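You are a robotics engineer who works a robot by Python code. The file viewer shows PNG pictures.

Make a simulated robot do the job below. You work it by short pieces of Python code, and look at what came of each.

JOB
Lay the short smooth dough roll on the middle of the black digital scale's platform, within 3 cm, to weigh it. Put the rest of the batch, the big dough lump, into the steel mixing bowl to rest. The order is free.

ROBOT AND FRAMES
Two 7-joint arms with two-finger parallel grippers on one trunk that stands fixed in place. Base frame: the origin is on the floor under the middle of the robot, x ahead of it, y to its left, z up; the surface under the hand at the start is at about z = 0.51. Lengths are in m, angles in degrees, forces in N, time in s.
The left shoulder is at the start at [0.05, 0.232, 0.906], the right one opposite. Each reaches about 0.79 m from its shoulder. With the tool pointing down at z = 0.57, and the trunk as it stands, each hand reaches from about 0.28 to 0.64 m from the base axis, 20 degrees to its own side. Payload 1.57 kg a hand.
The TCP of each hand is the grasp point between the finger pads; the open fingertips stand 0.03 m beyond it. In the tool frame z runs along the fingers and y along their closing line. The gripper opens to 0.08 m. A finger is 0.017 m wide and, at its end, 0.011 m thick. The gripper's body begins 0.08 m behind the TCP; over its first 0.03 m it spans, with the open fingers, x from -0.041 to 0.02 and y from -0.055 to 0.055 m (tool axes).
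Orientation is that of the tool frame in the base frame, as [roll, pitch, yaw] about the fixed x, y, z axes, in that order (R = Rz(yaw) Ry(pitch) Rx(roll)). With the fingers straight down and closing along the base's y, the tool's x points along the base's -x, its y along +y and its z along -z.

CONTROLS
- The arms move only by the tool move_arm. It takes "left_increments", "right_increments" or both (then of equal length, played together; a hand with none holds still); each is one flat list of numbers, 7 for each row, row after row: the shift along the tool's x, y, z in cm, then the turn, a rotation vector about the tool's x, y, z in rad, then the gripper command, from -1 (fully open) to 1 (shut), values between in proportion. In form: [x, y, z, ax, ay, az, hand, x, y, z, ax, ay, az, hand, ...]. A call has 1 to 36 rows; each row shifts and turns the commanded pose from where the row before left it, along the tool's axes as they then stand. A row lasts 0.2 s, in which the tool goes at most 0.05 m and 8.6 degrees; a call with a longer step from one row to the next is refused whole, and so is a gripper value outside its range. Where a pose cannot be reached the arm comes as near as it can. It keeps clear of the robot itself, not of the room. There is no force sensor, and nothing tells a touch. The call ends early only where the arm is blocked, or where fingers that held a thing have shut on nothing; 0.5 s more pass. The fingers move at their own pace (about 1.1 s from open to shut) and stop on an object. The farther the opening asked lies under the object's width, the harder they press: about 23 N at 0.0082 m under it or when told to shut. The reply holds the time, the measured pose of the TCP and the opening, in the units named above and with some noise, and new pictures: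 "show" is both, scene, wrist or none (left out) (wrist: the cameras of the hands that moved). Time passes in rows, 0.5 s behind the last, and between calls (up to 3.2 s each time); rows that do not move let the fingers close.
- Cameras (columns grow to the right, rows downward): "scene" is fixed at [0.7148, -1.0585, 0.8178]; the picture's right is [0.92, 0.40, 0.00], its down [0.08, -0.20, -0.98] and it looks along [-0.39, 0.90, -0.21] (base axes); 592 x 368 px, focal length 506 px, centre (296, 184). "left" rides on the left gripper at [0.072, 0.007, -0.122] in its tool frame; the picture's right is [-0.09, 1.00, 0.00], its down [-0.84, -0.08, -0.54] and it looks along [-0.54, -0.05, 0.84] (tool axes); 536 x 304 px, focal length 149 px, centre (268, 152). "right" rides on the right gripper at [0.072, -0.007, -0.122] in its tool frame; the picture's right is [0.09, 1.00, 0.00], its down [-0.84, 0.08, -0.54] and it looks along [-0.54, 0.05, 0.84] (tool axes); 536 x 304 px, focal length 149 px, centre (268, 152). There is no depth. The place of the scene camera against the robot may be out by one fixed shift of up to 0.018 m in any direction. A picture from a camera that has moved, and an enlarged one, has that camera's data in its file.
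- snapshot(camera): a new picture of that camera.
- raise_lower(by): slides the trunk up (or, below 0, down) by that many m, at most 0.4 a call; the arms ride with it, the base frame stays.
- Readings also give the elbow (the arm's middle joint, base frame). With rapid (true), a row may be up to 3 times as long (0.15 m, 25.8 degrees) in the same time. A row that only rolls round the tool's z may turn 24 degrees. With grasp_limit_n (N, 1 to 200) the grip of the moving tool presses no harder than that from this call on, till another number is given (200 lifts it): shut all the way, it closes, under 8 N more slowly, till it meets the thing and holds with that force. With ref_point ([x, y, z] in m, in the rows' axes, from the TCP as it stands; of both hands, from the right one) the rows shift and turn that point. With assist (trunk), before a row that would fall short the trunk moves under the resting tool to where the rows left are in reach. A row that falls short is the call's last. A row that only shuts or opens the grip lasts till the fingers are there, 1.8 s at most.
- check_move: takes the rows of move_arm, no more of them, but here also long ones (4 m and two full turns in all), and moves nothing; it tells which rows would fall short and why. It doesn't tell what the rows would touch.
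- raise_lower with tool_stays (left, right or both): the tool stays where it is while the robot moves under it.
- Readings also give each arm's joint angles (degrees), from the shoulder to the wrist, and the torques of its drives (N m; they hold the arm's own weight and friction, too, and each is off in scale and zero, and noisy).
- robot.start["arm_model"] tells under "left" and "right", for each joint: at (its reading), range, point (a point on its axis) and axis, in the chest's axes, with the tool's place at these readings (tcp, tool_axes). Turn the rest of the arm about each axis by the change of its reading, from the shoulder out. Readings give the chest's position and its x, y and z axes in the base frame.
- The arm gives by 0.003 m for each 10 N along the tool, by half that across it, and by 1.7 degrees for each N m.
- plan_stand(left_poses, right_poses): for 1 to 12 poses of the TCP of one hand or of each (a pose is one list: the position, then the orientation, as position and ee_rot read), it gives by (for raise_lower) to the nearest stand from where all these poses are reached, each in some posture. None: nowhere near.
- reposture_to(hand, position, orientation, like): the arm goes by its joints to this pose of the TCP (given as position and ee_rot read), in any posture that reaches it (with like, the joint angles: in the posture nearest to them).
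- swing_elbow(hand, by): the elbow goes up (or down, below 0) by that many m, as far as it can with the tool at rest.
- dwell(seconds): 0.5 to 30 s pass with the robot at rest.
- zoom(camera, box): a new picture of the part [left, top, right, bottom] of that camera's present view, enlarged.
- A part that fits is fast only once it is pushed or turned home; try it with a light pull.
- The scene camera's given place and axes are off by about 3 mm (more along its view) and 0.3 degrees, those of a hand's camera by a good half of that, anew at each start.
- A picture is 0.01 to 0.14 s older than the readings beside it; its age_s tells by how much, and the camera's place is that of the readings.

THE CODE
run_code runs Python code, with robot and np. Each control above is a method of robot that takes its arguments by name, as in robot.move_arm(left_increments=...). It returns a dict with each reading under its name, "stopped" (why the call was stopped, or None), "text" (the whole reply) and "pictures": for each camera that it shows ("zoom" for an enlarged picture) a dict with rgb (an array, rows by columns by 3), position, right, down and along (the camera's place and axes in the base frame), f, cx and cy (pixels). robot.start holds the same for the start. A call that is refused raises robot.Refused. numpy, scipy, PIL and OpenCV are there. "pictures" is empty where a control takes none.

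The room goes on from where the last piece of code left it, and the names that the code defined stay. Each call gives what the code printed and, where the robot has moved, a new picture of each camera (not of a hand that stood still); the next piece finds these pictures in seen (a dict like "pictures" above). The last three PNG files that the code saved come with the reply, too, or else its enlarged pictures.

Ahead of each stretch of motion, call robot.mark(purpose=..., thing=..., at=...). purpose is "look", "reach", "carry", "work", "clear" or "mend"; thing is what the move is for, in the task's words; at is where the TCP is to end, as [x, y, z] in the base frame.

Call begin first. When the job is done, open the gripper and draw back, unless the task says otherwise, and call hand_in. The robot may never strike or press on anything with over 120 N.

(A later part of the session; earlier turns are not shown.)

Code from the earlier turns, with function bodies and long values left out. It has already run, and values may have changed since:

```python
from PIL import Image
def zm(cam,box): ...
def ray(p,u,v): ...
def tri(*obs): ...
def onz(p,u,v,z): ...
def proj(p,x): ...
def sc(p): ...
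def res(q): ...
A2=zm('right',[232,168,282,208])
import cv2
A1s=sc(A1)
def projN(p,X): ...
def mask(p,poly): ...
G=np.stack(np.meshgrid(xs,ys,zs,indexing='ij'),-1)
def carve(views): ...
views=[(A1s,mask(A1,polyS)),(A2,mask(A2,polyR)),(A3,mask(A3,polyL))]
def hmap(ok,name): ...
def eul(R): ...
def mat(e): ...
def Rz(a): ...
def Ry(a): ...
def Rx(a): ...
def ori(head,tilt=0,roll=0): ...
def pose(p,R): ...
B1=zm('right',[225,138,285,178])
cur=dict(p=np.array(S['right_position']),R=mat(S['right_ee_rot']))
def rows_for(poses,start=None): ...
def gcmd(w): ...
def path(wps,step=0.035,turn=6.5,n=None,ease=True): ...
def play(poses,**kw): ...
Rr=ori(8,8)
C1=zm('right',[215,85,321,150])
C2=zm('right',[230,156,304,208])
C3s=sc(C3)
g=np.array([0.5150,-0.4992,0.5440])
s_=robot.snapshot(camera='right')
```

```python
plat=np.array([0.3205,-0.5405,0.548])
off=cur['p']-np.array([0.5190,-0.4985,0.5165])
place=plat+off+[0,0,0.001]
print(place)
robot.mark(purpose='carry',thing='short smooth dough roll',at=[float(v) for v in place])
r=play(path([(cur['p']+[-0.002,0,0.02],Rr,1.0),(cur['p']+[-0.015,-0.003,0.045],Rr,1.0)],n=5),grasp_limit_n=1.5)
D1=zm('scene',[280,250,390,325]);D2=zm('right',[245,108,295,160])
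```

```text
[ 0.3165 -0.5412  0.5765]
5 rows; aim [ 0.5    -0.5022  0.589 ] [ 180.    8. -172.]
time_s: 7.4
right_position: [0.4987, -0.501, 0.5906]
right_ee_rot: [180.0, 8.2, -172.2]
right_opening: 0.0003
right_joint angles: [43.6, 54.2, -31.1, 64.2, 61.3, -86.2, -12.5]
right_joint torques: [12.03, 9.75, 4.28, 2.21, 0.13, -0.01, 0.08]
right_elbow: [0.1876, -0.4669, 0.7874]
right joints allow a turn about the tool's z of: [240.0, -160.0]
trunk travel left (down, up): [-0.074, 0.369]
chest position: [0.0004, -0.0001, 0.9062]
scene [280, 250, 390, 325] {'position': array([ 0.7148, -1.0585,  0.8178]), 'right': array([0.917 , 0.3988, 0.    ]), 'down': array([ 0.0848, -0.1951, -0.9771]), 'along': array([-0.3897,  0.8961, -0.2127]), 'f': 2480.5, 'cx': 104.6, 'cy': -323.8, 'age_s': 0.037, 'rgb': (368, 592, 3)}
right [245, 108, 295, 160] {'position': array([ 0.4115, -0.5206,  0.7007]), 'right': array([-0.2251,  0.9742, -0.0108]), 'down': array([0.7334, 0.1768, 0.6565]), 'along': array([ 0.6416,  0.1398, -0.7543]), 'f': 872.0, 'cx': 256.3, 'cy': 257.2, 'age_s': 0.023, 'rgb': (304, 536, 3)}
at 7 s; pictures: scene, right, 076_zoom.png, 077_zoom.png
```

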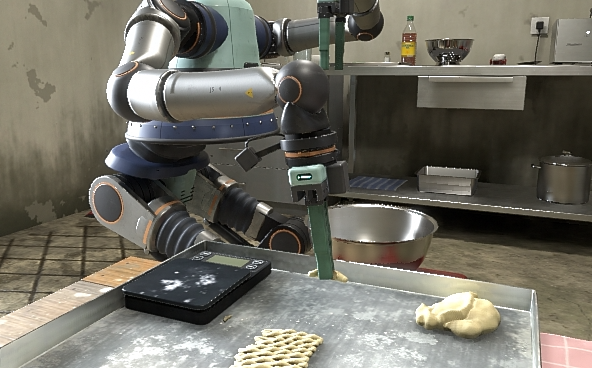

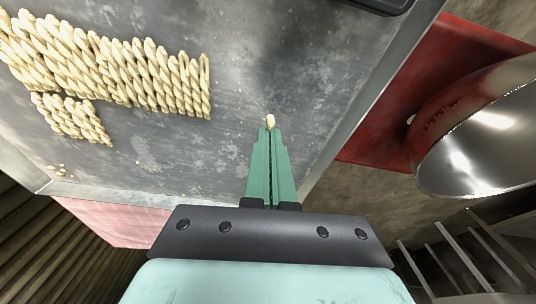

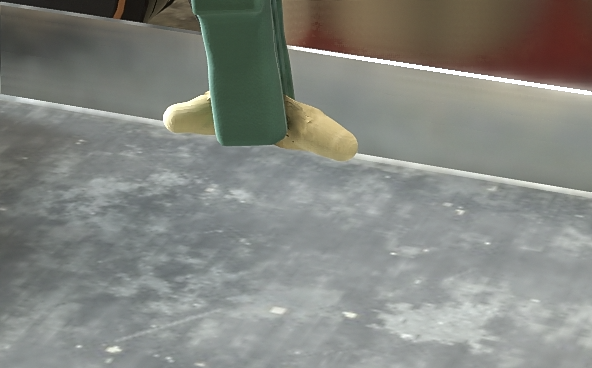

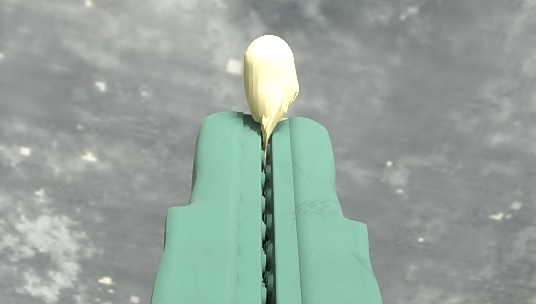

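```python
r=play(path([([0.44,-0.515,0.606],Rr,1.0),([0.345,-0.535,0.604],Rr,1.0),(place+[0.002,0,0.012],Rr,1.0),(place,Rr,1.0)],step=0.028))
D3=zm('scene',[140,245,260,320]);D4=zm('right',[200,75,340,190])
```

```text
10 rows; aim [ 0.3165 -0.5412  0.5765] [ 180.    8. -172.]
time_s: 9.7
right_position: [0.3152, -0.5416, 0.576]
right_ee_rot: [179.8, 8.4, -172.2]
right_opening: 0.0003
right_joint angles: [2.1, 103.4, -40.9, 98.0, 102.8, -42.5, -10.3]
right_joint torques: [4.21, 15.1, 4.16, -0.57, 0.02, -0.06, 0.02]
right_elbow: [0.0609, -0.5203, 0.9622]
right joints allow a turn about the tool's z of: [220.0, -160.0]
trunk travel left (down, up): [-0.074, 0.369]
chest position: [0.0001, -0.0007, 0.9055]
scene [140, 245, 260, 320] {'position': array([ 0.7148, -1.0585,  0.8178]), 'right': array([0.917 , 0.3988, 0.    ]), 'down': array([ 0.0848, -0.1951, -0.9771]), 'along': array([-0.3897,  0.8961, -0.2127]), 'f': 2480.5, 'cx': 767.0, 'cy': -299.3, 'age_s': 0.021, 'rgb': (368, 592, 3)}
right [200, 75, 340, 190] {'position': array([ 0.2276, -0.5603,  0.686 ]), 'right': array([-0.2254,  0.9742, -0.012 ]), 'down': array([0.733 , 0.1777, 0.6566]), 'along': array([ 0.6418,  0.1392, -0.7542]), 'f': 394.3, 'cx': 262.7, 'cy': 203.5, 'age_s': 0.04, 'rgb': (304, 536, 3)}
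at 10 s; pictures: scene, right, 081_zoom.png, 082_zoom.png
```

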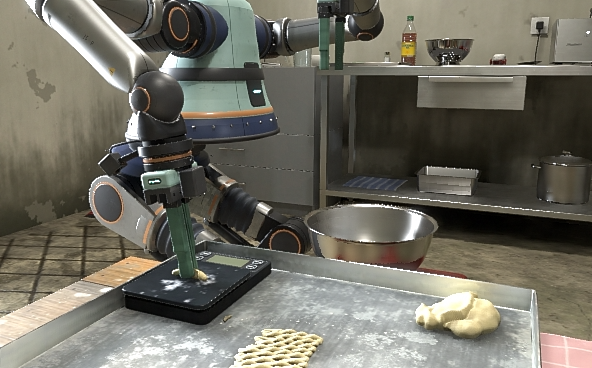

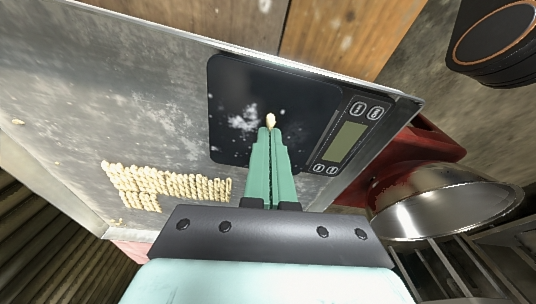

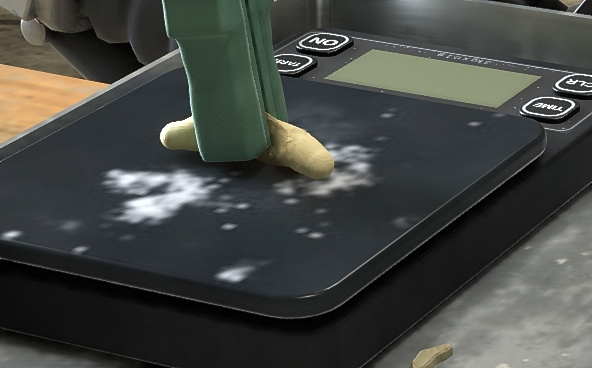

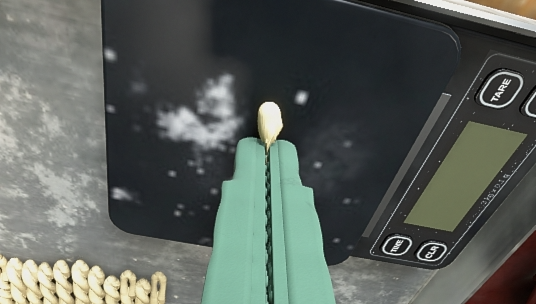

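```python
robot.mark(purpose='clear',thing='short smooth dough roll',at=[float(v) for v in place+[0,0,0.05]])
r=play([(cur['p'],cur['R'],gcmd(0.04))])
D5=zm('scene',[155,255,230,302]);D6=zm('right',[230,100,310,170])
```

```text
1 rows; aim [ 0.3165 -0.5412  0.5765] [ 180.    8. -172.]
time_s: 10.7
right_position: [0.316, -0.5407, 0.5768]
right_ee_rot: [-180.0, 7.9, -172.2]
right_opening: 0.0404
right_joint angles: [2.0, 103.1, -40.3, 98.0, 102.2, -43.2, -9.8]
right_joint torques: [4.96, 16.52, 4.09, -0.59, 0.06, 0.08, 0.0]
right_elbow: [0.0634, -0.5212, 0.9604]
right joints allow a turn about the tool's z of: [220.0, -160.0]
trunk travel left (down, up): [-0.074, 0.369]
chest position: [0.0001, -0.0007, 0.9055]
scene [155, 255, 230, 302] {'position': array([ 0.7148, -1.0585,  0.8178]), 'right': array([0.917 , 0.3988, 0.    ]), 'down': array([ 0.0848, -0.1951, -0.9771]), 'along': array([-0.3897,  0.8961, -0.2127]), 'f': 3958.2, 'cx': 1106.4, 'cy': -555.9, 'age_s': 0.021, 'rgb': (368, 592, 3)}
right [230, 100, 310, 170] {'position': array([ 0.2293, -0.5596,  0.687 ]), 'right': array([-0.2279,  0.9736, -0.0126]), 'down': array([0.7355, 0.1806, 0.653 ]), 'along': array([ 0.6381,  0.1396, -0.7573]), 'f': 647.8, 'cx': 259.3, 'cy': 225.8, 'age_s': 0.04, 'rgb': (304, 536, 3)}
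at 11 s; pictures: scene, right, 086_zoom.png, 087_zoom.png
```

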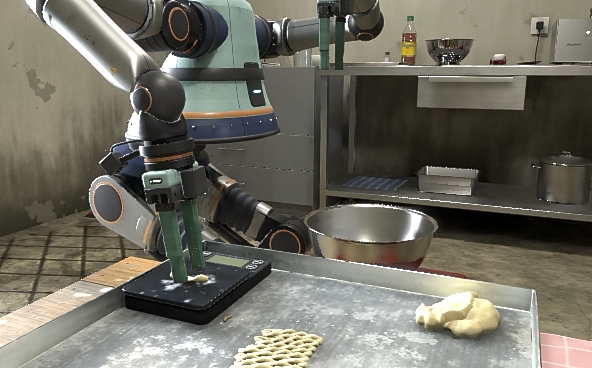

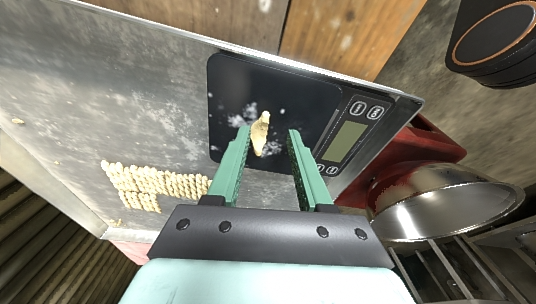

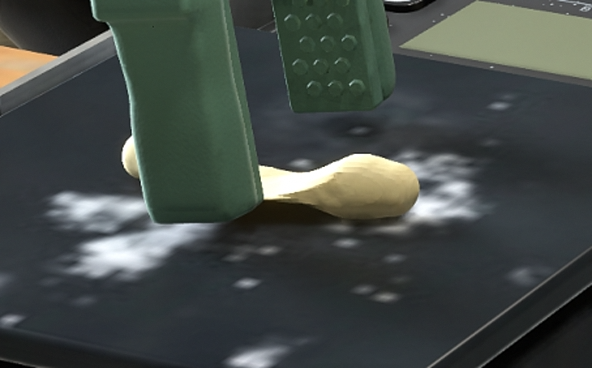

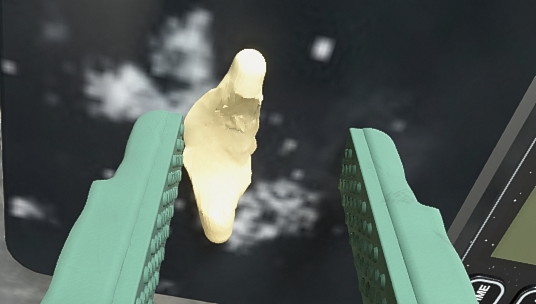

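```python
print('roll ends',onz(D6,250,55,0.553),onz(D6,217,236,0.553))
polyC=[(168,92),(176,70),(182,56),(200,48),(220,47),(232,58),(240,57),(244,44),(262,43),(274,52),(276,75),(279,94),(320,108),(350,120),(378,143),(394,170),(397,195),(393,210),(392,226),(380,238),(358,247),(343,245),(330,257),(300,266),(270,264),(235,252),(205,235),(180,211),(155,204),(142,188),(139,165),(147,145),(160,133),(171,129),(173,115)]
views.append((C2,mask(C2,polyC)))
ok=carve(views)&(G[...,2]>=0.5165);P=G[ok];print(P.min(0),P.max(0),P.mean(0),len(P)/1000)
from scipy import ndimage as ni
okp=np.pad(ok,((0,0),(0,0),(4,0)));okp[:,:,:7]=okp[:,:,7:8]
er=ni.distance_transform_edt(np.pad(okp,1))[1:-1,1:-1,1:-1]>11
op=(ni.distance_transform_edt(~er)<=11)[:,:,4:]&ok
P=G[op];com=P.mean(0);print('rounded',com,len(P)/1000)
hmap(op,'h.png')
print('bulge',tri((C2,170,170),(A1s,345,282),(A2,185,192)))
print('flap corner',tri((C2,200,195),(A1s,300,178),(A2,200,197)))
for h in (10,20,25,30,40):
    a=np.array([np.cos(np.radians(h)),np.sin(np.radians(h)),0]);b=np.array([-a[1],a[0],0])
    s=(P-com)@a;t=(P-com)@b
    print(h,[(k,round(t[abs(s-k)<0.002].min()*1000),round(t[abs(s-k)<0.002].max()*1000)) for k in (-0.03,-0.02,-0.01,0,0.01,0.02,0.03)])
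up=(cur['p']+[0.01,0,0.06],Rr,-1)
for h,t in [(15,35),(20,35),(20,40),(25,40),(25,45),(30,45),(35,45)]:
    R=ori(h,t);p=np.array([0.668,-0.464,0.525])-0.027*R[:,2];w=p-0.21*R[:,2]
    print(h,t,round(np.linalg.norm(w-[0.05,-0.232,0.906]),3),round(np.linalg.norm(w-[0.05,-0.232,0.832]),3),robot.check_move(right_increments=rows_for([up,(p-0.07*R[:,2],R,-1),(p,R,-1)]))['text'])
```

```text
roll ends [ 0.2938 -0.5484  0.553 ] [ 0.3486 -0.5454  0.553 ]
[ 0.612 -0.508  0.517] [ 0.71  -0.418  0.56 ] [ 0.6651 -0.466   0.5317] 157.964
rounded [ 0.666  -0.4654  0.5317] 147.706
bulge (array([ 0.6745, -0.498 ,  0.5271]), [0.0005, 0.0005, 0.001])
flap corner (array([ 0.6625, -0.4888,  0.5428]), [0.0006, 0.0009, 0.0014])
10 [(-0.03, -31, 14), (-0.02, -34, 31), (-0.01, -40, 40), (0, -42, 44), (0.01, -41, 45), (0.02, -31, 43), (0.03, -24, 36)]
20 [(-0.03, -29, 14), (-0.02, -34, 27), (-0.01, -41, 38), (0, -43, 42), (0.01, -38, 43), (0.02, -31, 42), (0.03, -25, 37)]
25 [(-0.03, -27, 15), (-0.02, -36, 26), (-0.01, -41, 36), (0, -42, 41), (0.01, -37, 42), (0.02, -31, 41), (0.03, -27, 37)]
30 [(-0.03, -27, 17), (-0.02, -38, 25), (-0.01, -42, 35), (0, -39, 39), (0.01, -35, 41), (0.02, -32, 40), (0.03, -28, 37)]
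40 [(-0.03, -28, 20), (-0.02, -38, 25), (-0.01, -40, 32), (0, -37, 37), (0.01, -35, 39), (0.02, -34, 38), (0.03, -30, 34)]
15 35 0.586 0.567 right hand would fall short: row 3 (row 3: the arm is stretched; short by 0.005 m and 0.0 degrees; the last pose is in reach with the trunk moved by -0.05 m; with assist the robot looks for a place from which the rows are in reach)
20 35 0.594 0.575 right hand would fall short: row 3 (row 3: the arm is stretched; short by 0.019 m and 0.0 degrees; the last pose is in reach with the trunk moved by -0.05 m; with assist the robot looks for a place from which the rows are in reach)
20 40 0.588 0.567 right hand would fall short: row 3 (row 3: the arm is stretched; short by 0.009 m and 0.0 degrees; the last pose is in reach with the trunk moved by -0.05 m; with assist the robot looks for a place from which the rows are in reach)
25 40 0.598 0.578 right hand would fall short: row 3 (row 3: the arm is stretched; short by 0.027 m and 0.0 degrees; the last pose is in reach with the trunk moved by -0.05 m; with assist the robot looks for a place from which the rows are in reach)
25 45 0.595 0.573 right hand would fall short: row 3 (row 3: joint 4 at its end (1 is at the shoulder); short by 0.021 m and 0.0 degrees; the last pose is in reach with the trunk moved by -0.05 m; with assist the robot looks for a place from which the rows are in reach)
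30 45 0.607 0.585 right hand would fall short: row 3 (row 3: the arm is stretched; short by 0.047 m and 0.0 degrees; no clear posture reaches the last pose from here; it does with the tool turned by [-18.0, -11.0, -21.0] degrees about the base axes; with assist the robot looks for a place from which the rows are in reach)
35 45 0.62 0.598 right hand would fall short: row 2, 3 (row 2: the arm is stretched; short by 0.008 m and 1.0 degrees; no clear posture reaches the last pose from here; with assist the robot looks for a place from which the rows are in reach)
at 11 s; pictures: scene, h.png
```

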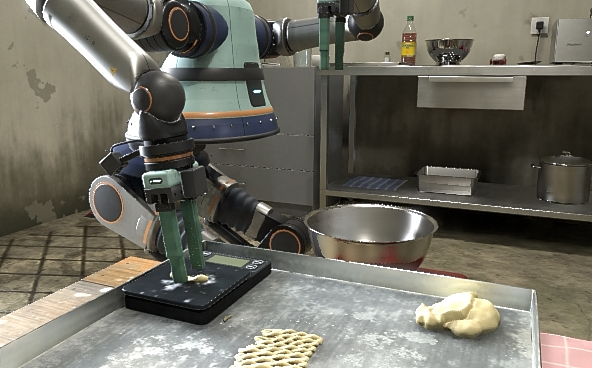

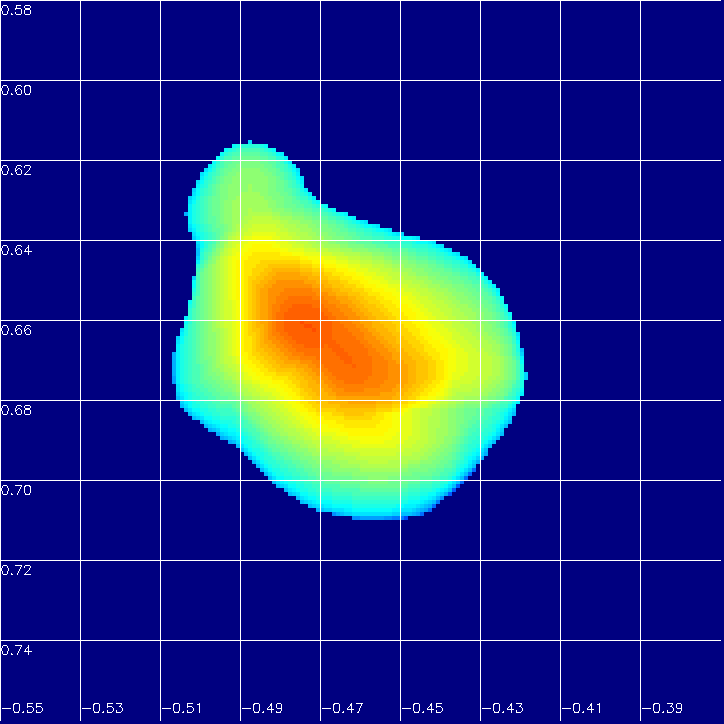

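```python
h=21;Rl=ori(h,42);a=np.array([np.cos(np.radians(h)),np.sin(np.radians(h)),0]);b=np.array([-a[1],a[0],0])
tipL=np.array([0.6700,-0.4637,0.5245]);gL=tipL-0.026*Rl[:,2]
preL=gL-0.025*a+[0,0,0.042]
print(gL,preL,np.linalg.norm(gL-0.21*Rl[:,2]-[0.05,-0.232,0.836]))
p0=cur['p'].copy()
r=play([(p0+[0,-0.001,0.002],Rr,-1),(p0+[0,-0.002,0.012],Rr,-1),(p0+[0.002,-0.002,0.030],Rr,-1),(p0+[0.012,0,0.050],Rr,-1)])
robot.mark(purpose='reach',thing='big dough lump',at=[float(v) for v in gL])
E0=zm('scene',[150,245,250,307])
```

```text
[ 0.6538 -0.4699  0.5438] [ 0.6304 -0.4789  0.5858] 0.5700579990720419
4 rows; aim [ 0.3285 -0.5412  0.6265] [ 180.    8. -172.]
time_s: 12.0
right_position: [0.3272, -0.5419, 0.6272]
right_ee_rot: [-180.0, 7.9, -172.2]
right_opening: 0.08
right_joint angles: [5.4, 107.9, -37.7, 99.4, 107.0, -49.0, -11.0]
right_joint torques: [5.13, 14.87, 4.28, -0.77, 0.03, 0.09, -0.01]
right_elbow: [0.0555, -0.5168, 0.988]
right joints allow a turn about the tool's z of: [220.0, -160.0]
trunk travel left (down, up): [-0.074, 0.369]
chest position: [0.0001, -0.0008, 0.9055]
scene [150, 245, 250, 307] {'position': array([ 0.7148, -1.0585,  0.8178]), 'right': array([0.917 , 0.3988, 0.    ]), 'down': array([ 0.0848, -0.1951, -0.9771]), 'along': array([-0.3897,  0.8961, -0.2127]), 'f': 2992.8, 'cx': 864.3, 'cy': -360.6, 'age_s': 0.038, 'rgb': (368, 592, 3)}
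at 12 s; pictures: scene, right, 099_zoom.png
```

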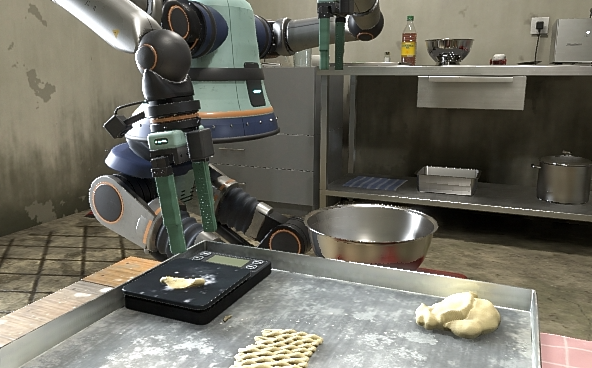

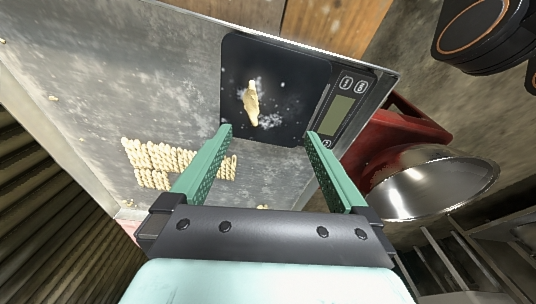

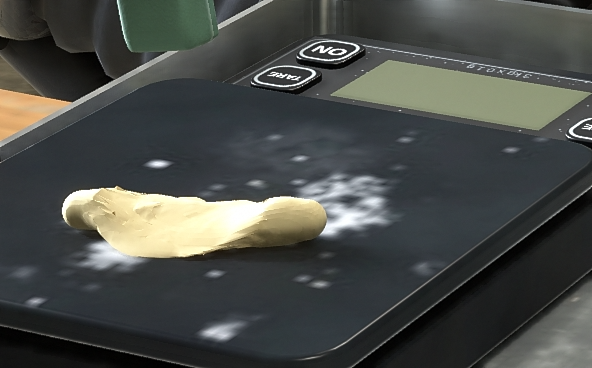

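```python
E1=zm('right',[205,25,345,160])
r=play(path([([0.42,-0.525,0.65],ori(12,18),-1),(preL+[0,0,0.07],Rl,-1)],step=0.038))
if r and not r['stopped']:
    E2=zm('right',[208,45,328,135])
    r=robot.raise_lower(by=-0.07);print(r['text'])
    cur['p']=cur['p']+[0,0,-0.07]
    E3=zm('right',[198,75,338,175]);E4=zm('scene',[380,245,540,345])
```

```text
right [205, 25, 345, 160] {'position': array([ 0.2396, -0.5589,  0.7367]), 'right': array([-0.2252,  0.9743, -0.0116]), 'down': array([0.7371, 0.1781, 0.652 ]), 'along': array([ 0.6373,  0.1383, -0.7581]), 'f': 335.9, 'cx': 252.2, 'cy': 286.0, 'age_s': 0.024, 'rgb': (304, 536, 3)}
11 rows; aim [ 0.6304 -0.4789  0.6558] [ 180.   42. -159.]
time_s: 14.6
right_position: [0.6308, -0.4772, 0.6556]
right_ee_rot: [180.0, 41.8, -158.7]
right_opening: 0.08
right_joint angles: [52.3, 44.5, -21.3, 47.2, 70.7, -64.8, -42.3]
right_joint torques: [13.45, 8.36, 2.89, 3.67, 0.25, 0.64, 0.02]
right_elbow: [0.2324, -0.4317, 0.7888]
right joints allow a turn about the tool's z of: [220.0, -130.0]
trunk travel left (down, up): [-0.074, 0.369]
chest position: [0.0001, -0.0007, 0.9055]
right [208, 45, 328, 135] {'position': array([ 0.5066, -0.5327,  0.6986]), 'right': array([-0.423 ,  0.904 , -0.0632]), 'down': array([0.2145, 0.1677, 0.9623]), 'along': array([ 0.8804,  0.3935, -0.2648]), 'f': 503.8, 'cx': 268.0, 'cy': 361.4, 'age_s': 0.041, 'rgb': (304, 536, 3)}
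time_s: 16.0
left_position: [0.3444, -0.0453, 0.7831]
left_ee_rot: [180.0, 0.0, -180.0]
left_opening: 0.0801
left_joint angles: [95.0, -0.4, -64.5, 91.1, 96.0, -115.3, 93.9]
left_joint torques: [10.99, 0.72, 4.69, -0.17, -0.11, 0.09, 0.01]
left_elbow: [0.3422, 0.2128, 0.8649]
right_position: [0.6306, -0.4799, 0.5868]
right_ee_rot: [-179.8, 41.8, -158.8]
right_opening: 0.08
right_joint angles: [52.3, 45.0, -21.9, 47.9, 71.2, -64.7, -41.7]
right_joint torques: [13.3, 6.84, 2.92, 3.43, 0.35, 0.65, -0.07]
right_elbow: [0.2301, -0.4322, 0.7161]
trunk travel left (down, up): [-0.004, 0.439]
chest position: [0.001, -0.0001, 0.8354]
chest axes: [[1.0, 0.0, 0.0001], [0.0, 1.0, 0.0], [-0.0001, 0.0, 1.0]]
right [198, 75, 338, 175] {'position': array([ 0.5053, -0.5335,  0.63  ]), 'right': array([-0.4198,  0.9052, -0.0661]), 'down': array([0.2142, 0.1696, 0.962 ]), 'along': array([ 0.882 ,  0.3896, -0.2651]), 'f': 453.4, 'cx': 268.0, 'cy': 234.1, 'age_s': 0.022, 'rgb': (304, 536, 3)}
scene [380, 245, 540, 345] {'position': array([ 0.7148, -1.0585,  0.8178]), 'right': array([0.917 , 0.3988, 0.    ]), 'down': array([ 0.0848, -0.1951, -0.9771]), 'along': array([-0.3897,  0.8961, -0.2127]), 'f': 1860.4, 'cx': -307.5, 'cy': -224.5, 'age_s': 0.036, 'rgb': (368, 592, 3)}
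at 16 s; pictures: scene, right, left, 104_zoom.png, 106_zoom.png, 107_zoom.png
```

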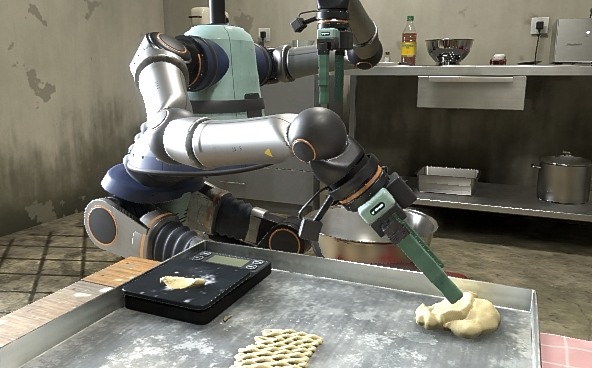

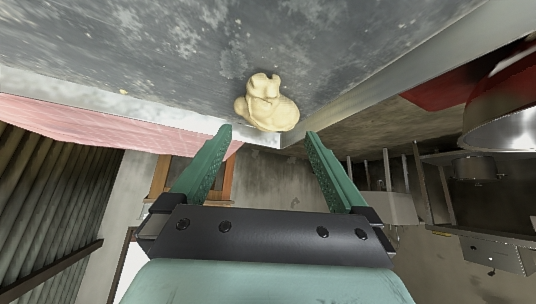

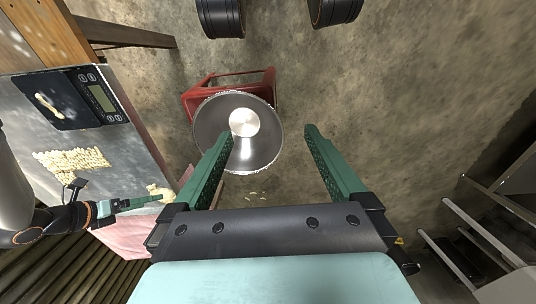

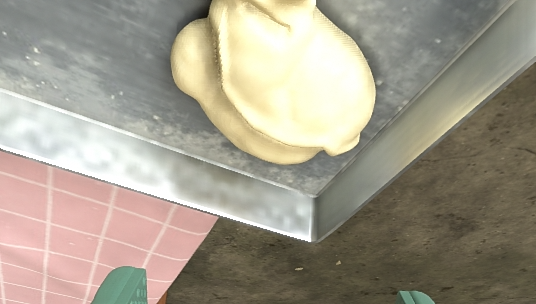

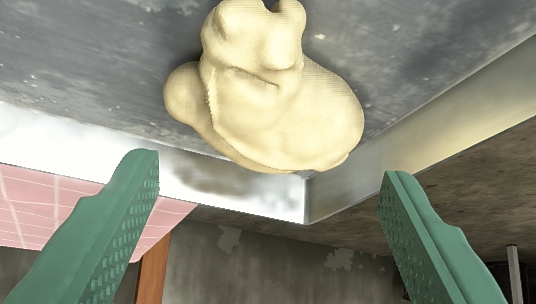

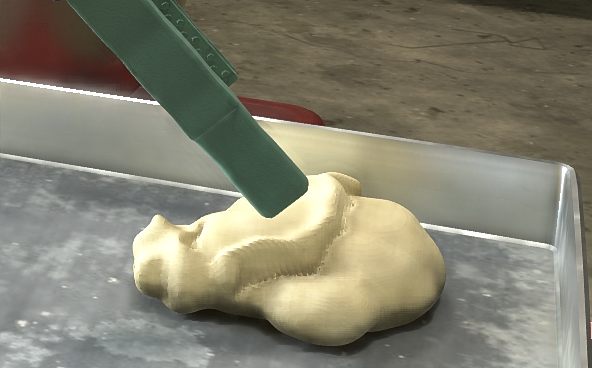

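```python
E4s=sc(E4)
for n,o in dict(bulge=((E2,171,62),(E3,163,94)),fat=((E2,375,97),(E3,364,122)),flap=((E2,357,142),(E3,347,158)),far=((E2,285,163),(E3,275,174))).items():
    x,e=tri(*o);print(n,x,e,'s,t',(x-tipL)@a,(x-tipL)@b)
print('tray corner',tri((E2,315,197),(E3,305,180)),tri((E2,314,241),(E3,305,224)),tri((E2,315,197),(E3,305,180),(E4s,555,247)))
p=np.array(r['right_position']);R=mat(r['right_ee_rot'])
for sy in (-1,1):
    X=p+R@[0.0085,sy*0.04,0.026];print(proj(E3,X))
for sx in (-1,1): print(proj(E4s,p+R@[sx*0.0085,-0.051,0.026]))
F1=zm('left',[170,70,310,185]);F2=zm('left',[15,55,140,140])
print(onz(E1,217,125,0.553),onz(E1,222,228,0.553))
Image.fromarray(E1['rgb']).save('e1.png');Image.fromarray(F1['rgb']).save('f1.png');Image.fromarray(F2['rgb']).save('f2.png')
bowl=np.array([0.459,-0.1405,0.413])
for hh in (21,0,10):
  for tt in (10,15,20):
    Rb=ori(hh,tt)
    W=[(gL,Rl,-1),(gL+[-0.005,0,0.07],Rl,0),([0.58,-0.33,0.62],ori((21+hh)/2,42),0),([0.475,-0.14,0.61],ori(hh,38),0),([0.465,-0.14,0.53],ori(hh,22),0),([0.46,-0.14,0.46],Rb,0)]
    print(hh,tt,robot.check_move(right_increments=rows_for(W))['text'])
```

```text
bulge [ 0.6853 -0.5077  0.5221] [0.0006, 0.0006] s,t -0.001526520627772159 -0.046549210967977865
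fat [ 0.6593 -0.4209  0.5223] [0.0003, 0.0003] s,t 0.005381450658862833 0.04374238335026373
flap [ 0.6765 -0.4184  0.5329] [0.0002, 0.0002] s,t 0.02228054351519464 0.03998428845868358
far [ 0.699  -0.4455  0.5398] [0.0008, 0.0008] s,t 0.033635888962615 0.006622395184628026
tray corner (array([ 0.7473, -0.4018,  0.5164]), [0.0011, 0.0011]) (array([ 0.7483, -0.4002,  0.5457]), [0.0007, 0.0007]) (array([ 0.7438, -0.4036,  0.5189]), [0.001, 0.0014, 0.0008])
[152.7878 148.0756]
[378.4792 167.7214]
[312.3044 200.0587]
[267.1666 234.1662]
left [170, 70, 310, 185] {'position': array([ 0.2717, -0.0385,  0.9052]), 'right': array([ 0.0927,  0.9957, -0.0005]), 'down': array([ 0.8365, -0.0776,  0.5425]), 'along': array([ 0.5402, -0.0508, -0.8401]), 'f': 394.3, 'cx': 342.0, 'cy': 216.8, 'age_s': 0.047, 'rgb': (304, 536, 3)}
left [15, 55, 140, 140] {'position': array([ 0.2717, -0.0385,  0.9052]), 'right': array([ 0.0927,  0.9957, -0.0005]), 'down': array([ 0.8365, -0.0776,  0.5425]), 'along': array([ 0.5402, -0.0508, -0.8401]), 'f': 533.5, 'cx': 949.3, 'cy': 346.9, 'age_s': 0.047, 'rgb': (304, 536, 3)}
[ 0.2924 -0.5673  0.553 ] [ 0.3516 -0.5547  0.553 ]
21 10 every row is in reach
21 15 every row is in reach
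21 20 every row is in reach
0 10 every row is in reach
0 15 every row is in reach
0 20 every row is in reach
10 10 every row is in reach
10 15 every row is in reach
10 20 every row is in reach
at 16 s; pictures: scene, e1.png, f1.png, f2.png
```

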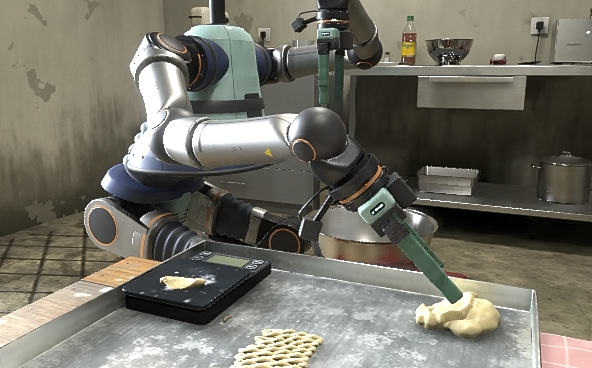

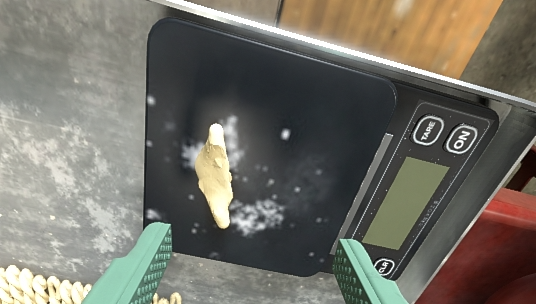

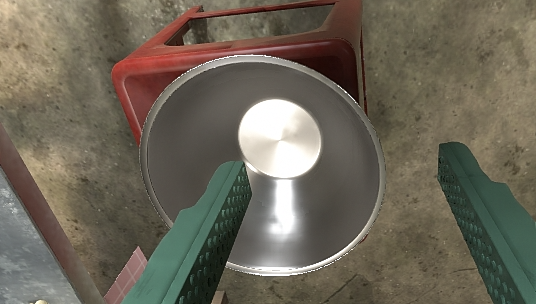

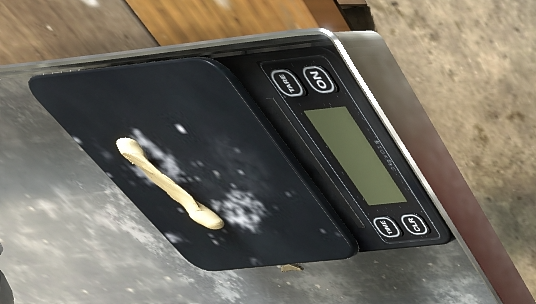

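```python
gL2=gL-0.002*a-0.004*b
robot.mark(purpose='reach',thing='big dough lump',at=[float(v) for v in gL2])
r=play(path([(gL2-0.018*a+[0,0,0.014],Rl,-1),(gL2-0.011*a+[0,0,0.002],Rl,-1),(gL2,Rl,-1)],n=7))
G1=zm('right',[208,85,328,175]);G2=zm('scene',[395,270,525,350])
```

```text
7 rows; aim [ 0.6533 -0.4744  0.5438] [ 180.   42. -159.]
time_s: 17.6
right_position: [0.6524, -0.4743, 0.5443]
right_ee_rot: [-179.7, 41.8, -158.8]
right_opening: 0.08
right_joint angles: [58.6, 37.4, -22.7, 29.3, 70.5, -59.2, -53.0]
right_joint torques: [14.88, 4.73, 1.88, 4.1, 0.34, 0.57, 0.07]
right_elbow: [0.2639, -0.4051, 0.7288]
right joints allow a turn about the tool's z of: [230.0, -120.0]
trunk travel left (down, up): [-0.004, 0.439]
chest position: [0.0009, -0.0, 0.8355]
right [208, 85, 328, 175] {'position': array([ 0.5288, -0.5287,  0.5878]), 'right': array([-0.422 ,  0.9043, -0.0635]), 'down': array([0.2164, 0.1685, 0.9617]), 'along': array([ 0.8804,  0.3921, -0.2668]), 'f': 503.8, 'cx': 268.0, 'cy': 226.3, 'age_s': 0.026, 'rgb': (304, 536, 3)}
scene [395, 270, 525, 350] {'position': array([ 0.7148, -1.0585,  0.8178]), 'right': array([0.917 , 0.3988, 0.    ]), 'down': array([ 0.0848, -0.1951, -0.9771]), 'along': array([-0.3897,  0.8961, -0.2127]), 'f': 2302.1, 'cx': -450.8, 'cy': -389.8, 'age_s': 0.04, 'rgb': (368, 592, 3)}
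at 18 s; pictures: scene, right, 123_zoom.png, 124_zoom.png
```

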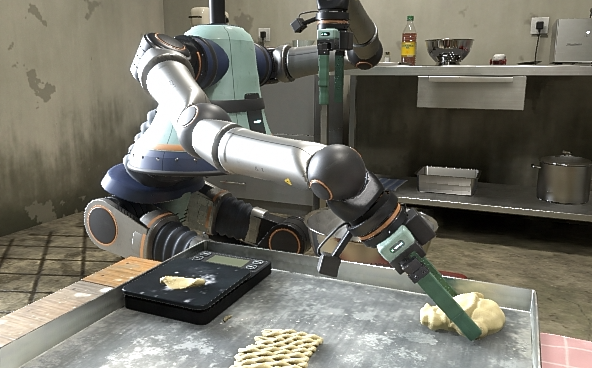

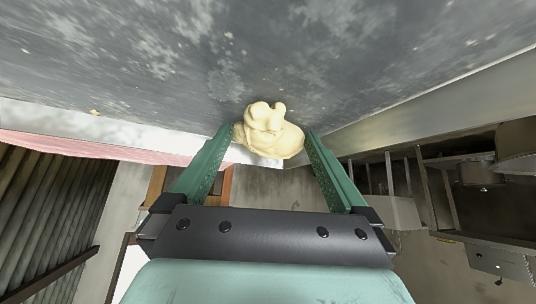

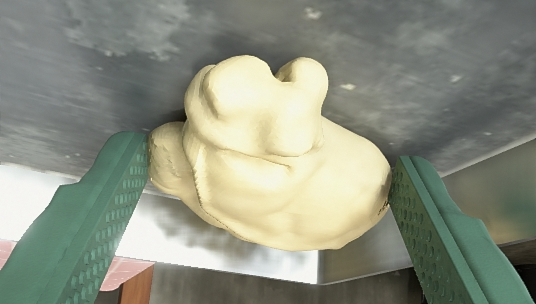

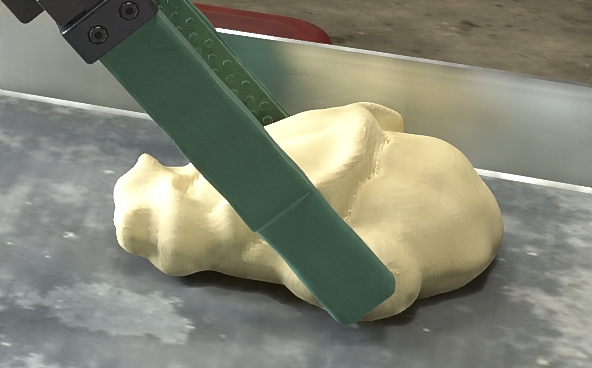

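```python
gw=gcmd(0.044)
r=play([(cur['p'],cur['R'],gw)],grasp_limit_n=15)
G3=zm('right',[208,85,328,175]);G4=zm('scene',[395,270,525,350])
```

```text
1 rows; aim [ 0.6533 -0.4744  0.5438] [ 180.   42. -159.]
time_s: 19.8
right_position: [0.6527, -0.4743, 0.5444]
right_ee_rot: [-179.9, 42.1, -159.1]
right_opening: 0.0458
right_joint angles: [58.7, 37.3, -22.4, 29.0, 70.7, -59.1, -53.3]
right_joint torques: [14.66, 4.51, 1.82, 3.56, 0.34, 0.26, 0.01]
right_elbow: [0.2642, -0.4029, 0.7273]
right joints allow a turn about the tool's z of: [230.0, -120.0]
trunk travel left (down, up): [-0.004, 0.439]
chest position: [0.0009, -0.0, 0.8355]
right [208, 85, 328, 175] {'position': array([ 0.528 , -0.5289,  0.5872]), 'right': array([-0.4198,  0.9054, -0.0632]), 'down': array([0.2127, 0.166 , 0.963 ]), 'along': array([ 0.8823,  0.3907, -0.2623]), 'f': 503.8, 'cx': 268.0, 'cy': 226.3, 'age_s': 0.043, 'rgb': (304, 536, 3)}
scene [395, 270, 525, 350] {'position': array([ 0.7148, -1.0585,  0.8178]), 'right': array([0.917 , 0.3988, 0.    ]), 'down': array([ 0.0848, -0.1951, -0.9771]), 'along': array([-0.3897,  0.8961, -0.2127]), 'f': 2302.1, 'cx': -450.8, 'cy': -389.8, 'age_s': 0.023, 'rgb': (368, 592, 3)}
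at 20 s; pictures: scene, right, 128_zoom.png, 129_zoom.png
```

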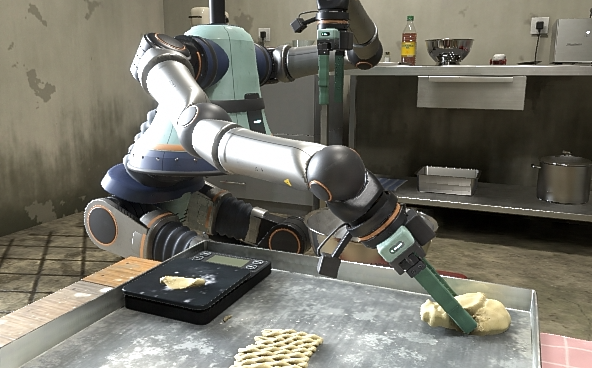

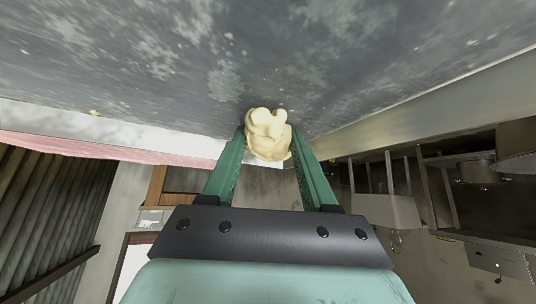

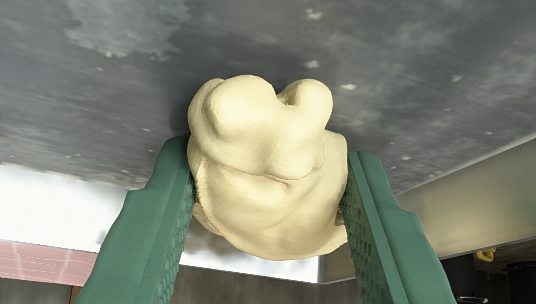

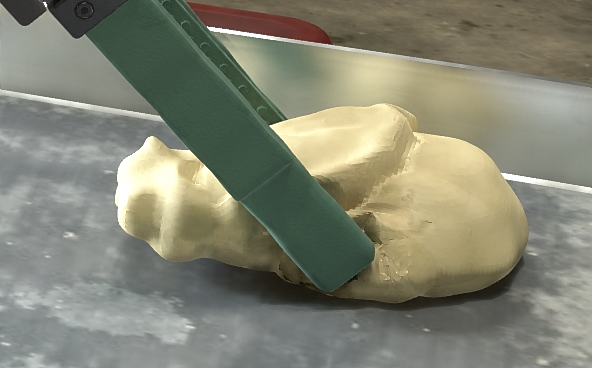

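```python
robot.mark(purpose='carry',thing='big dough lump',at=[0.455,-0.142,0.475])
r=play(path([(cur['p']-0.006*a+[0,0,0.04],Rl,gw)],n=5))
G5=zm('right',[208,85,328,175]);G6=zm('scene',[385,250,535,345])
```

```text
5 rows; aim [ 0.6477 -0.4765  0.5838] [ 180.   42. -159.]
time_s: 21.2
right_position: [0.6483, -0.4765, 0.5851]
right_ee_rot: [-179.9, 42.0, -159.0]
right_opening: 0.0448
right_joint angles: [57.8, 41.0, -22.5, 38.6, 69.4, -64.0, -46.0]
right_joint torques: [16.25, 5.88, 2.8, 4.12, 0.43, 0.68, 0.01]
right_elbow: [0.2507, -0.4171, 0.7311]
right joints allow a turn about the tool's z of: [220.0, -120.0]
trunk travel left (down, up): [-0.004, 0.439]
chest position: [0.0011, -0.0001, 0.8355]
right [208, 85, 328, 175] {'position': array([ 0.5225, -0.5314,  0.6269]), 'right': array([-0.4205,  0.9053, -0.0605]), 'down': array([0.2156, 0.1645, 0.9625]), 'along': array([ 0.8813,  0.3917, -0.2644]), 'f': 503.8, 'cx': 268.0, 'cy': 226.3, 'age_s': 0.023, 'rgb': (304, 536, 3)}
scene [385, 250, 535, 345] {'position': array([ 0.7148, -1.0585,  0.8178]), 'right': array([0.917 , 0.3988, 0.    ]), 'down': array([ 0.0848, -0.1951, -0.9771]), 'along': array([-0.3897,  0.8961, -0.2127]), 'f': 1958.3, 'cx': -339.3, 'cy': -255.7, 'age_s': 0.037, 'rgb': (368, 592, 3)}
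at 21 s; pictures: scene, right, 133_zoom.png, 134_zoom.png
```

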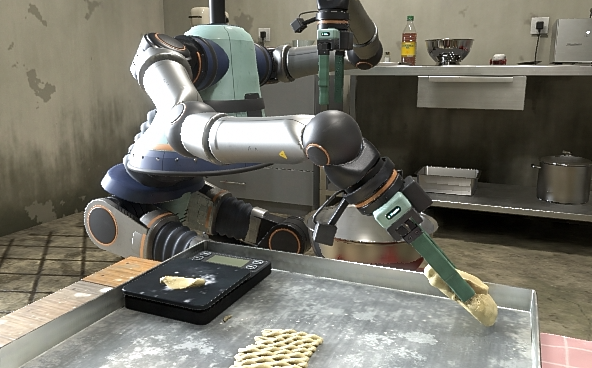

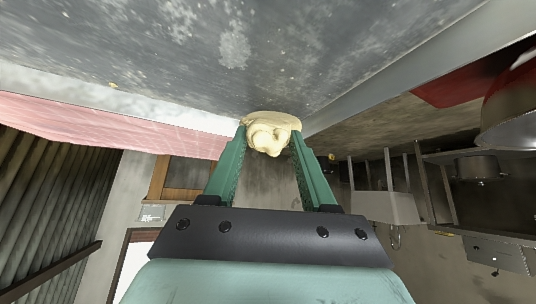

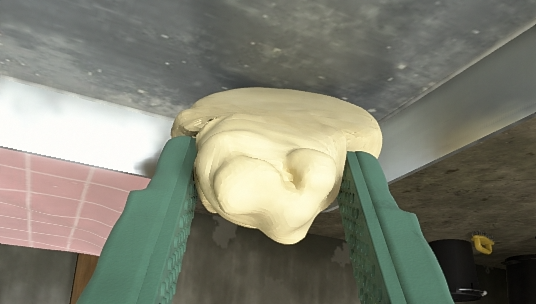

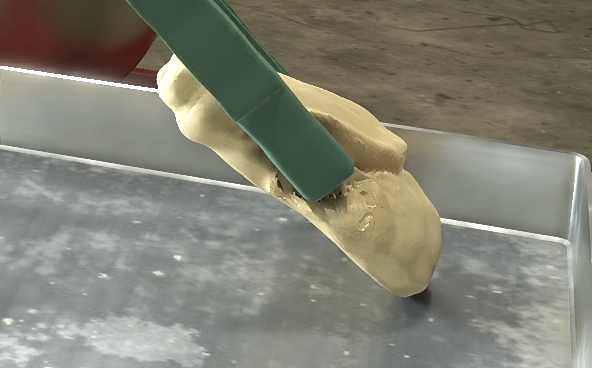

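```python
gw=gcmd(0.030)
R1_=ori(20,38);R2_=ori(16,26)
cur['g']=gw
poses=[(cur['p'].copy(),cur['R'],gw)]+path([(np.array([0.657,-0.470,0.583])-0.026*R1_[:,2],R1_,gw),(np.array([0.628,-0.462,0.600])-0.026*R2_[:,2],R2_,gw)],n=6)
r=play(poses)
G7=zm('right',[208,85,328,175]);G8=zm('scene',[360,225,530,335])
```

```text
7 rows; aim [ 0.617  -0.4651  0.6234] [-180.   26. -164.]
time_s: 24.0
right_position: [0.6158, -0.4659, 0.6223]
right_ee_rot: [-179.7, 26.0, -163.8]
right_opening: 0.0307
right_joint angles: [63.4, 43.4, -30.5, 49.4, 59.0, -81.3, -25.5]
right_joint torques: [16.28, 5.84, 3.17, 3.39, 0.18, 0.55, -0.02]
right_elbow: [0.2526, -0.4278, 0.7521]
right joints allow a turn about the tool's z of: [230.0, -150.0]
trunk travel left (down, up): [-0.004, 0.439]
chest position: [0.0011, -0.0002, 0.8355]
right [208, 85, 328, 175] {'position': array([ 0.5047, -0.5036,  0.7009]), 'right': array([-0.3555,  0.9336, -0.0451]), 'down': array([0.4731, 0.2213, 0.8527]), 'along': array([ 0.8061,  0.2818, -0.5204]), 'f': 503.8, 'cx': 268.0, 'cy': 226.3, 'age_s': 0.024, 'rgb': (304, 536, 3)}
scene [360, 225, 530, 335] {'position': array([ 0.7148, -1.0585,  0.8178]), 'right': array([0.917 , 0.3988, 0.    ]), 'down': array([ 0.0848, -0.1951, -0.9771]), 'along': array([-0.3897,  0.8961, -0.2127]), 'f': 1691.2, 'cx': -202.5, 'cy': -137.2, 'age_s': 0.038, 'rgb': (368, 592, 3)}
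at 24 s; pictures: scene, right, 138_zoom.png, 139_zoom.png
```

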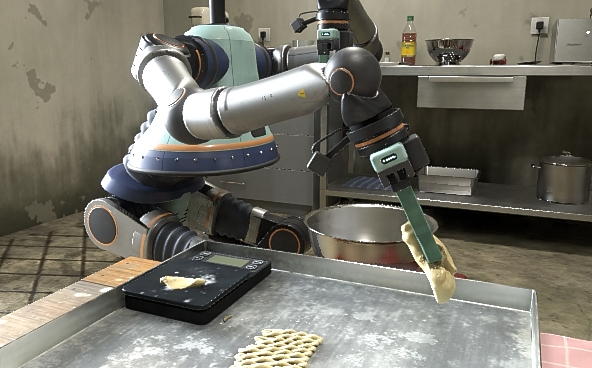

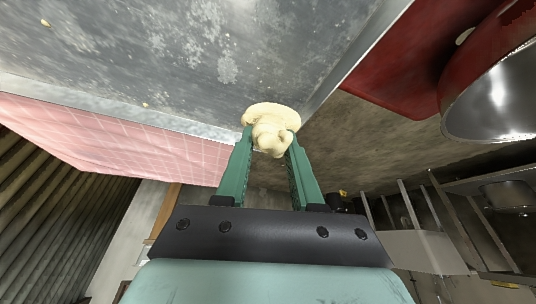

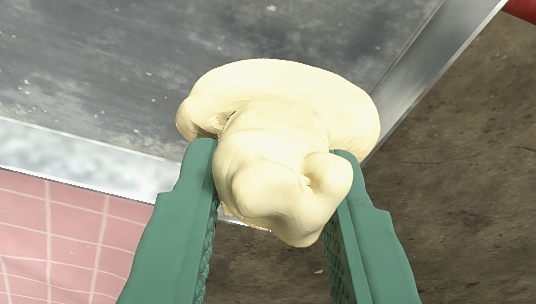

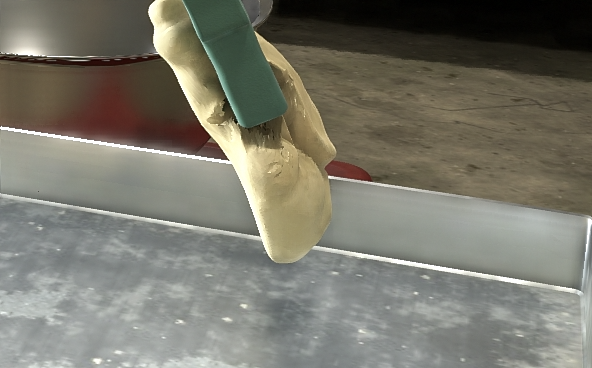

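```python
G9=zm('scene',[360,225,530,335]);G10=zm('scene',[385,210,485,310]);G11=zm('left',[110,150,210,225])
print(np.abs(G9['rgb'].astype(int)-G8['rgb']).mean())
o,d=ray(sc(G8),285,263);print('bottom',o+d*(-0.455-o[1])/d[1])
o,d=ray(sc(G8),336,155);print('flap',o+d*(-0.425-o[1])/d[1])
```

```text
scene [360, 225, 530, 335] {'position': array([ 0.7148, -1.0585,  0.8178]), 'right': array([0.917 , 0.3988, 0.    ]), 'down': array([ 0.0848, -0.1951, -0.9771]), 'along': array([-0.3897,  0.8961, -0.2127]), 'f': 1691.2, 'cx': -202.5, 'cy': -137.2, 'age_s': 0.038, 'rgb': (368, 592, 3)}
scene [385, 210, 485, 310] {'position': array([ 0.7148, -1.0585,  0.8178]), 'right': array([0.917 , 0.3988, 0.    ]), 'down': array([ 0.0848, -0.1951, -0.9771]), 'along': array([-0.3897,  0.8961, -0.2127]), 'f': 1860.4, 'cx': -215.5, 'cy': -95.7, 'age_s': 0.038, 'rgb': (368, 592, 3)}
left [110, 150, 210, 225] {'position': array([ 0.2716, -0.039 ,  0.9042]), 'right': array([ 0.0933,  0.9956, -0.0007]), 'down': array([ 0.8368, -0.078 ,  0.5419]), 'along': array([ 0.5395, -0.0512, -0.8404]), 'f': 604.6, 'cx': 705.8, 'cy': 8.1, 'age_s': 0.049, 'rgb': (304, 536, 3)}
0.8144202286525656
bottom [ 0.6402 -0.455   0.5342]
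flap [ 0.6532 -0.425   0.5683]
at 24 s; pictures: 141_zoom.png, 142_zoom.png, 143_zoom.png
```

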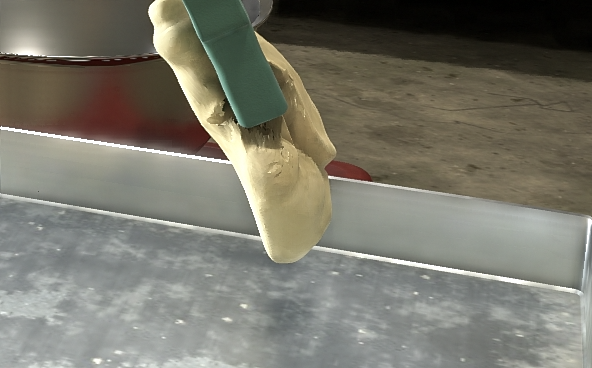

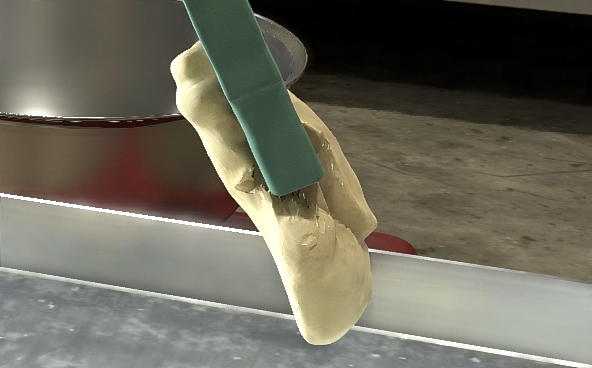

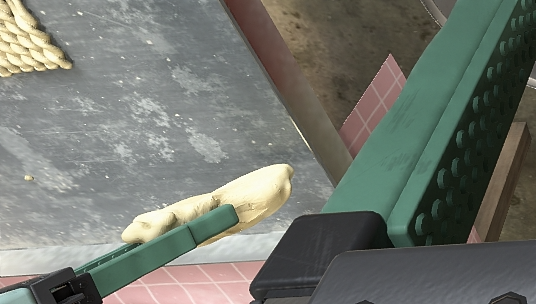

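```python
r=robot.dwell(seconds=1.0);print(r['time_s'],r['right_opening'],r['right_position'])
H1=zm('scene',[385,210,485,310]);H2=zm('right',[208,85,328,175])
def shift(A,B,box):
    x0,y0,x1,y1=box;m=cv2.matchTemplate(B['rgb'],A['rgb'][y0:y1,x0:x1].copy(),cv2.TM_CCOEFF_NORMED);_,v,_,l=cv2.minMaxLoc(m);return l[0]-x0,l[1]-y0,round(v,3)
print('nub',shift(G10,H1,(168,45,215,125)),'finger',shift(G10,H1,(228,80,290,110)),'mid',shift(G10,H1,(285,205,340,260)),'bottom',shift(G10,H1,(290,300,370,350)))
print('hand cam nub',shift(G7,H2,(230,150,330,230)))
```

```text
25.0 0.0306 [0.616, -0.4661, 0.6224]
scene [385, 210, 485, 310] {'position': array([ 0.7148, -1.0585,  0.8178]), 'right': array([0.917 , 0.3988, 0.    ]), 'down': array([ 0.0848, -0.1951, -0.9771]), 'along': array([-0.3897,  0.8961, -0.2127]), 'f': 1860.4, 'cx': -215.5, 'cy': -95.7, 'age_s': 0.038, 'rgb': (368, 592, 3)}
right [208, 85, 328, 175] {'position': array([ 0.5048, -0.5039,  0.7008]), 'right': array([-0.3558,  0.9335, -0.0449]), 'down': array([0.4726, 0.2211, 0.8531]), 'along': array([ 0.8063,  0.2823, -0.5199]), 'f': 503.8, 'cx': 268.0, 'cy': 226.3, 'age_s': 0.024, 'rgb': (304, 536, 3)}
nub (0, 0, 0.97) finger (0, 0, 0.94) mid (-2, 4, 0.92) bottom (-7, 6, 0.793)
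hand cam nub (0, 0, 0.984)
at 25 s; pictures: scene, 145_zoom.png, 146_zoom.png
```

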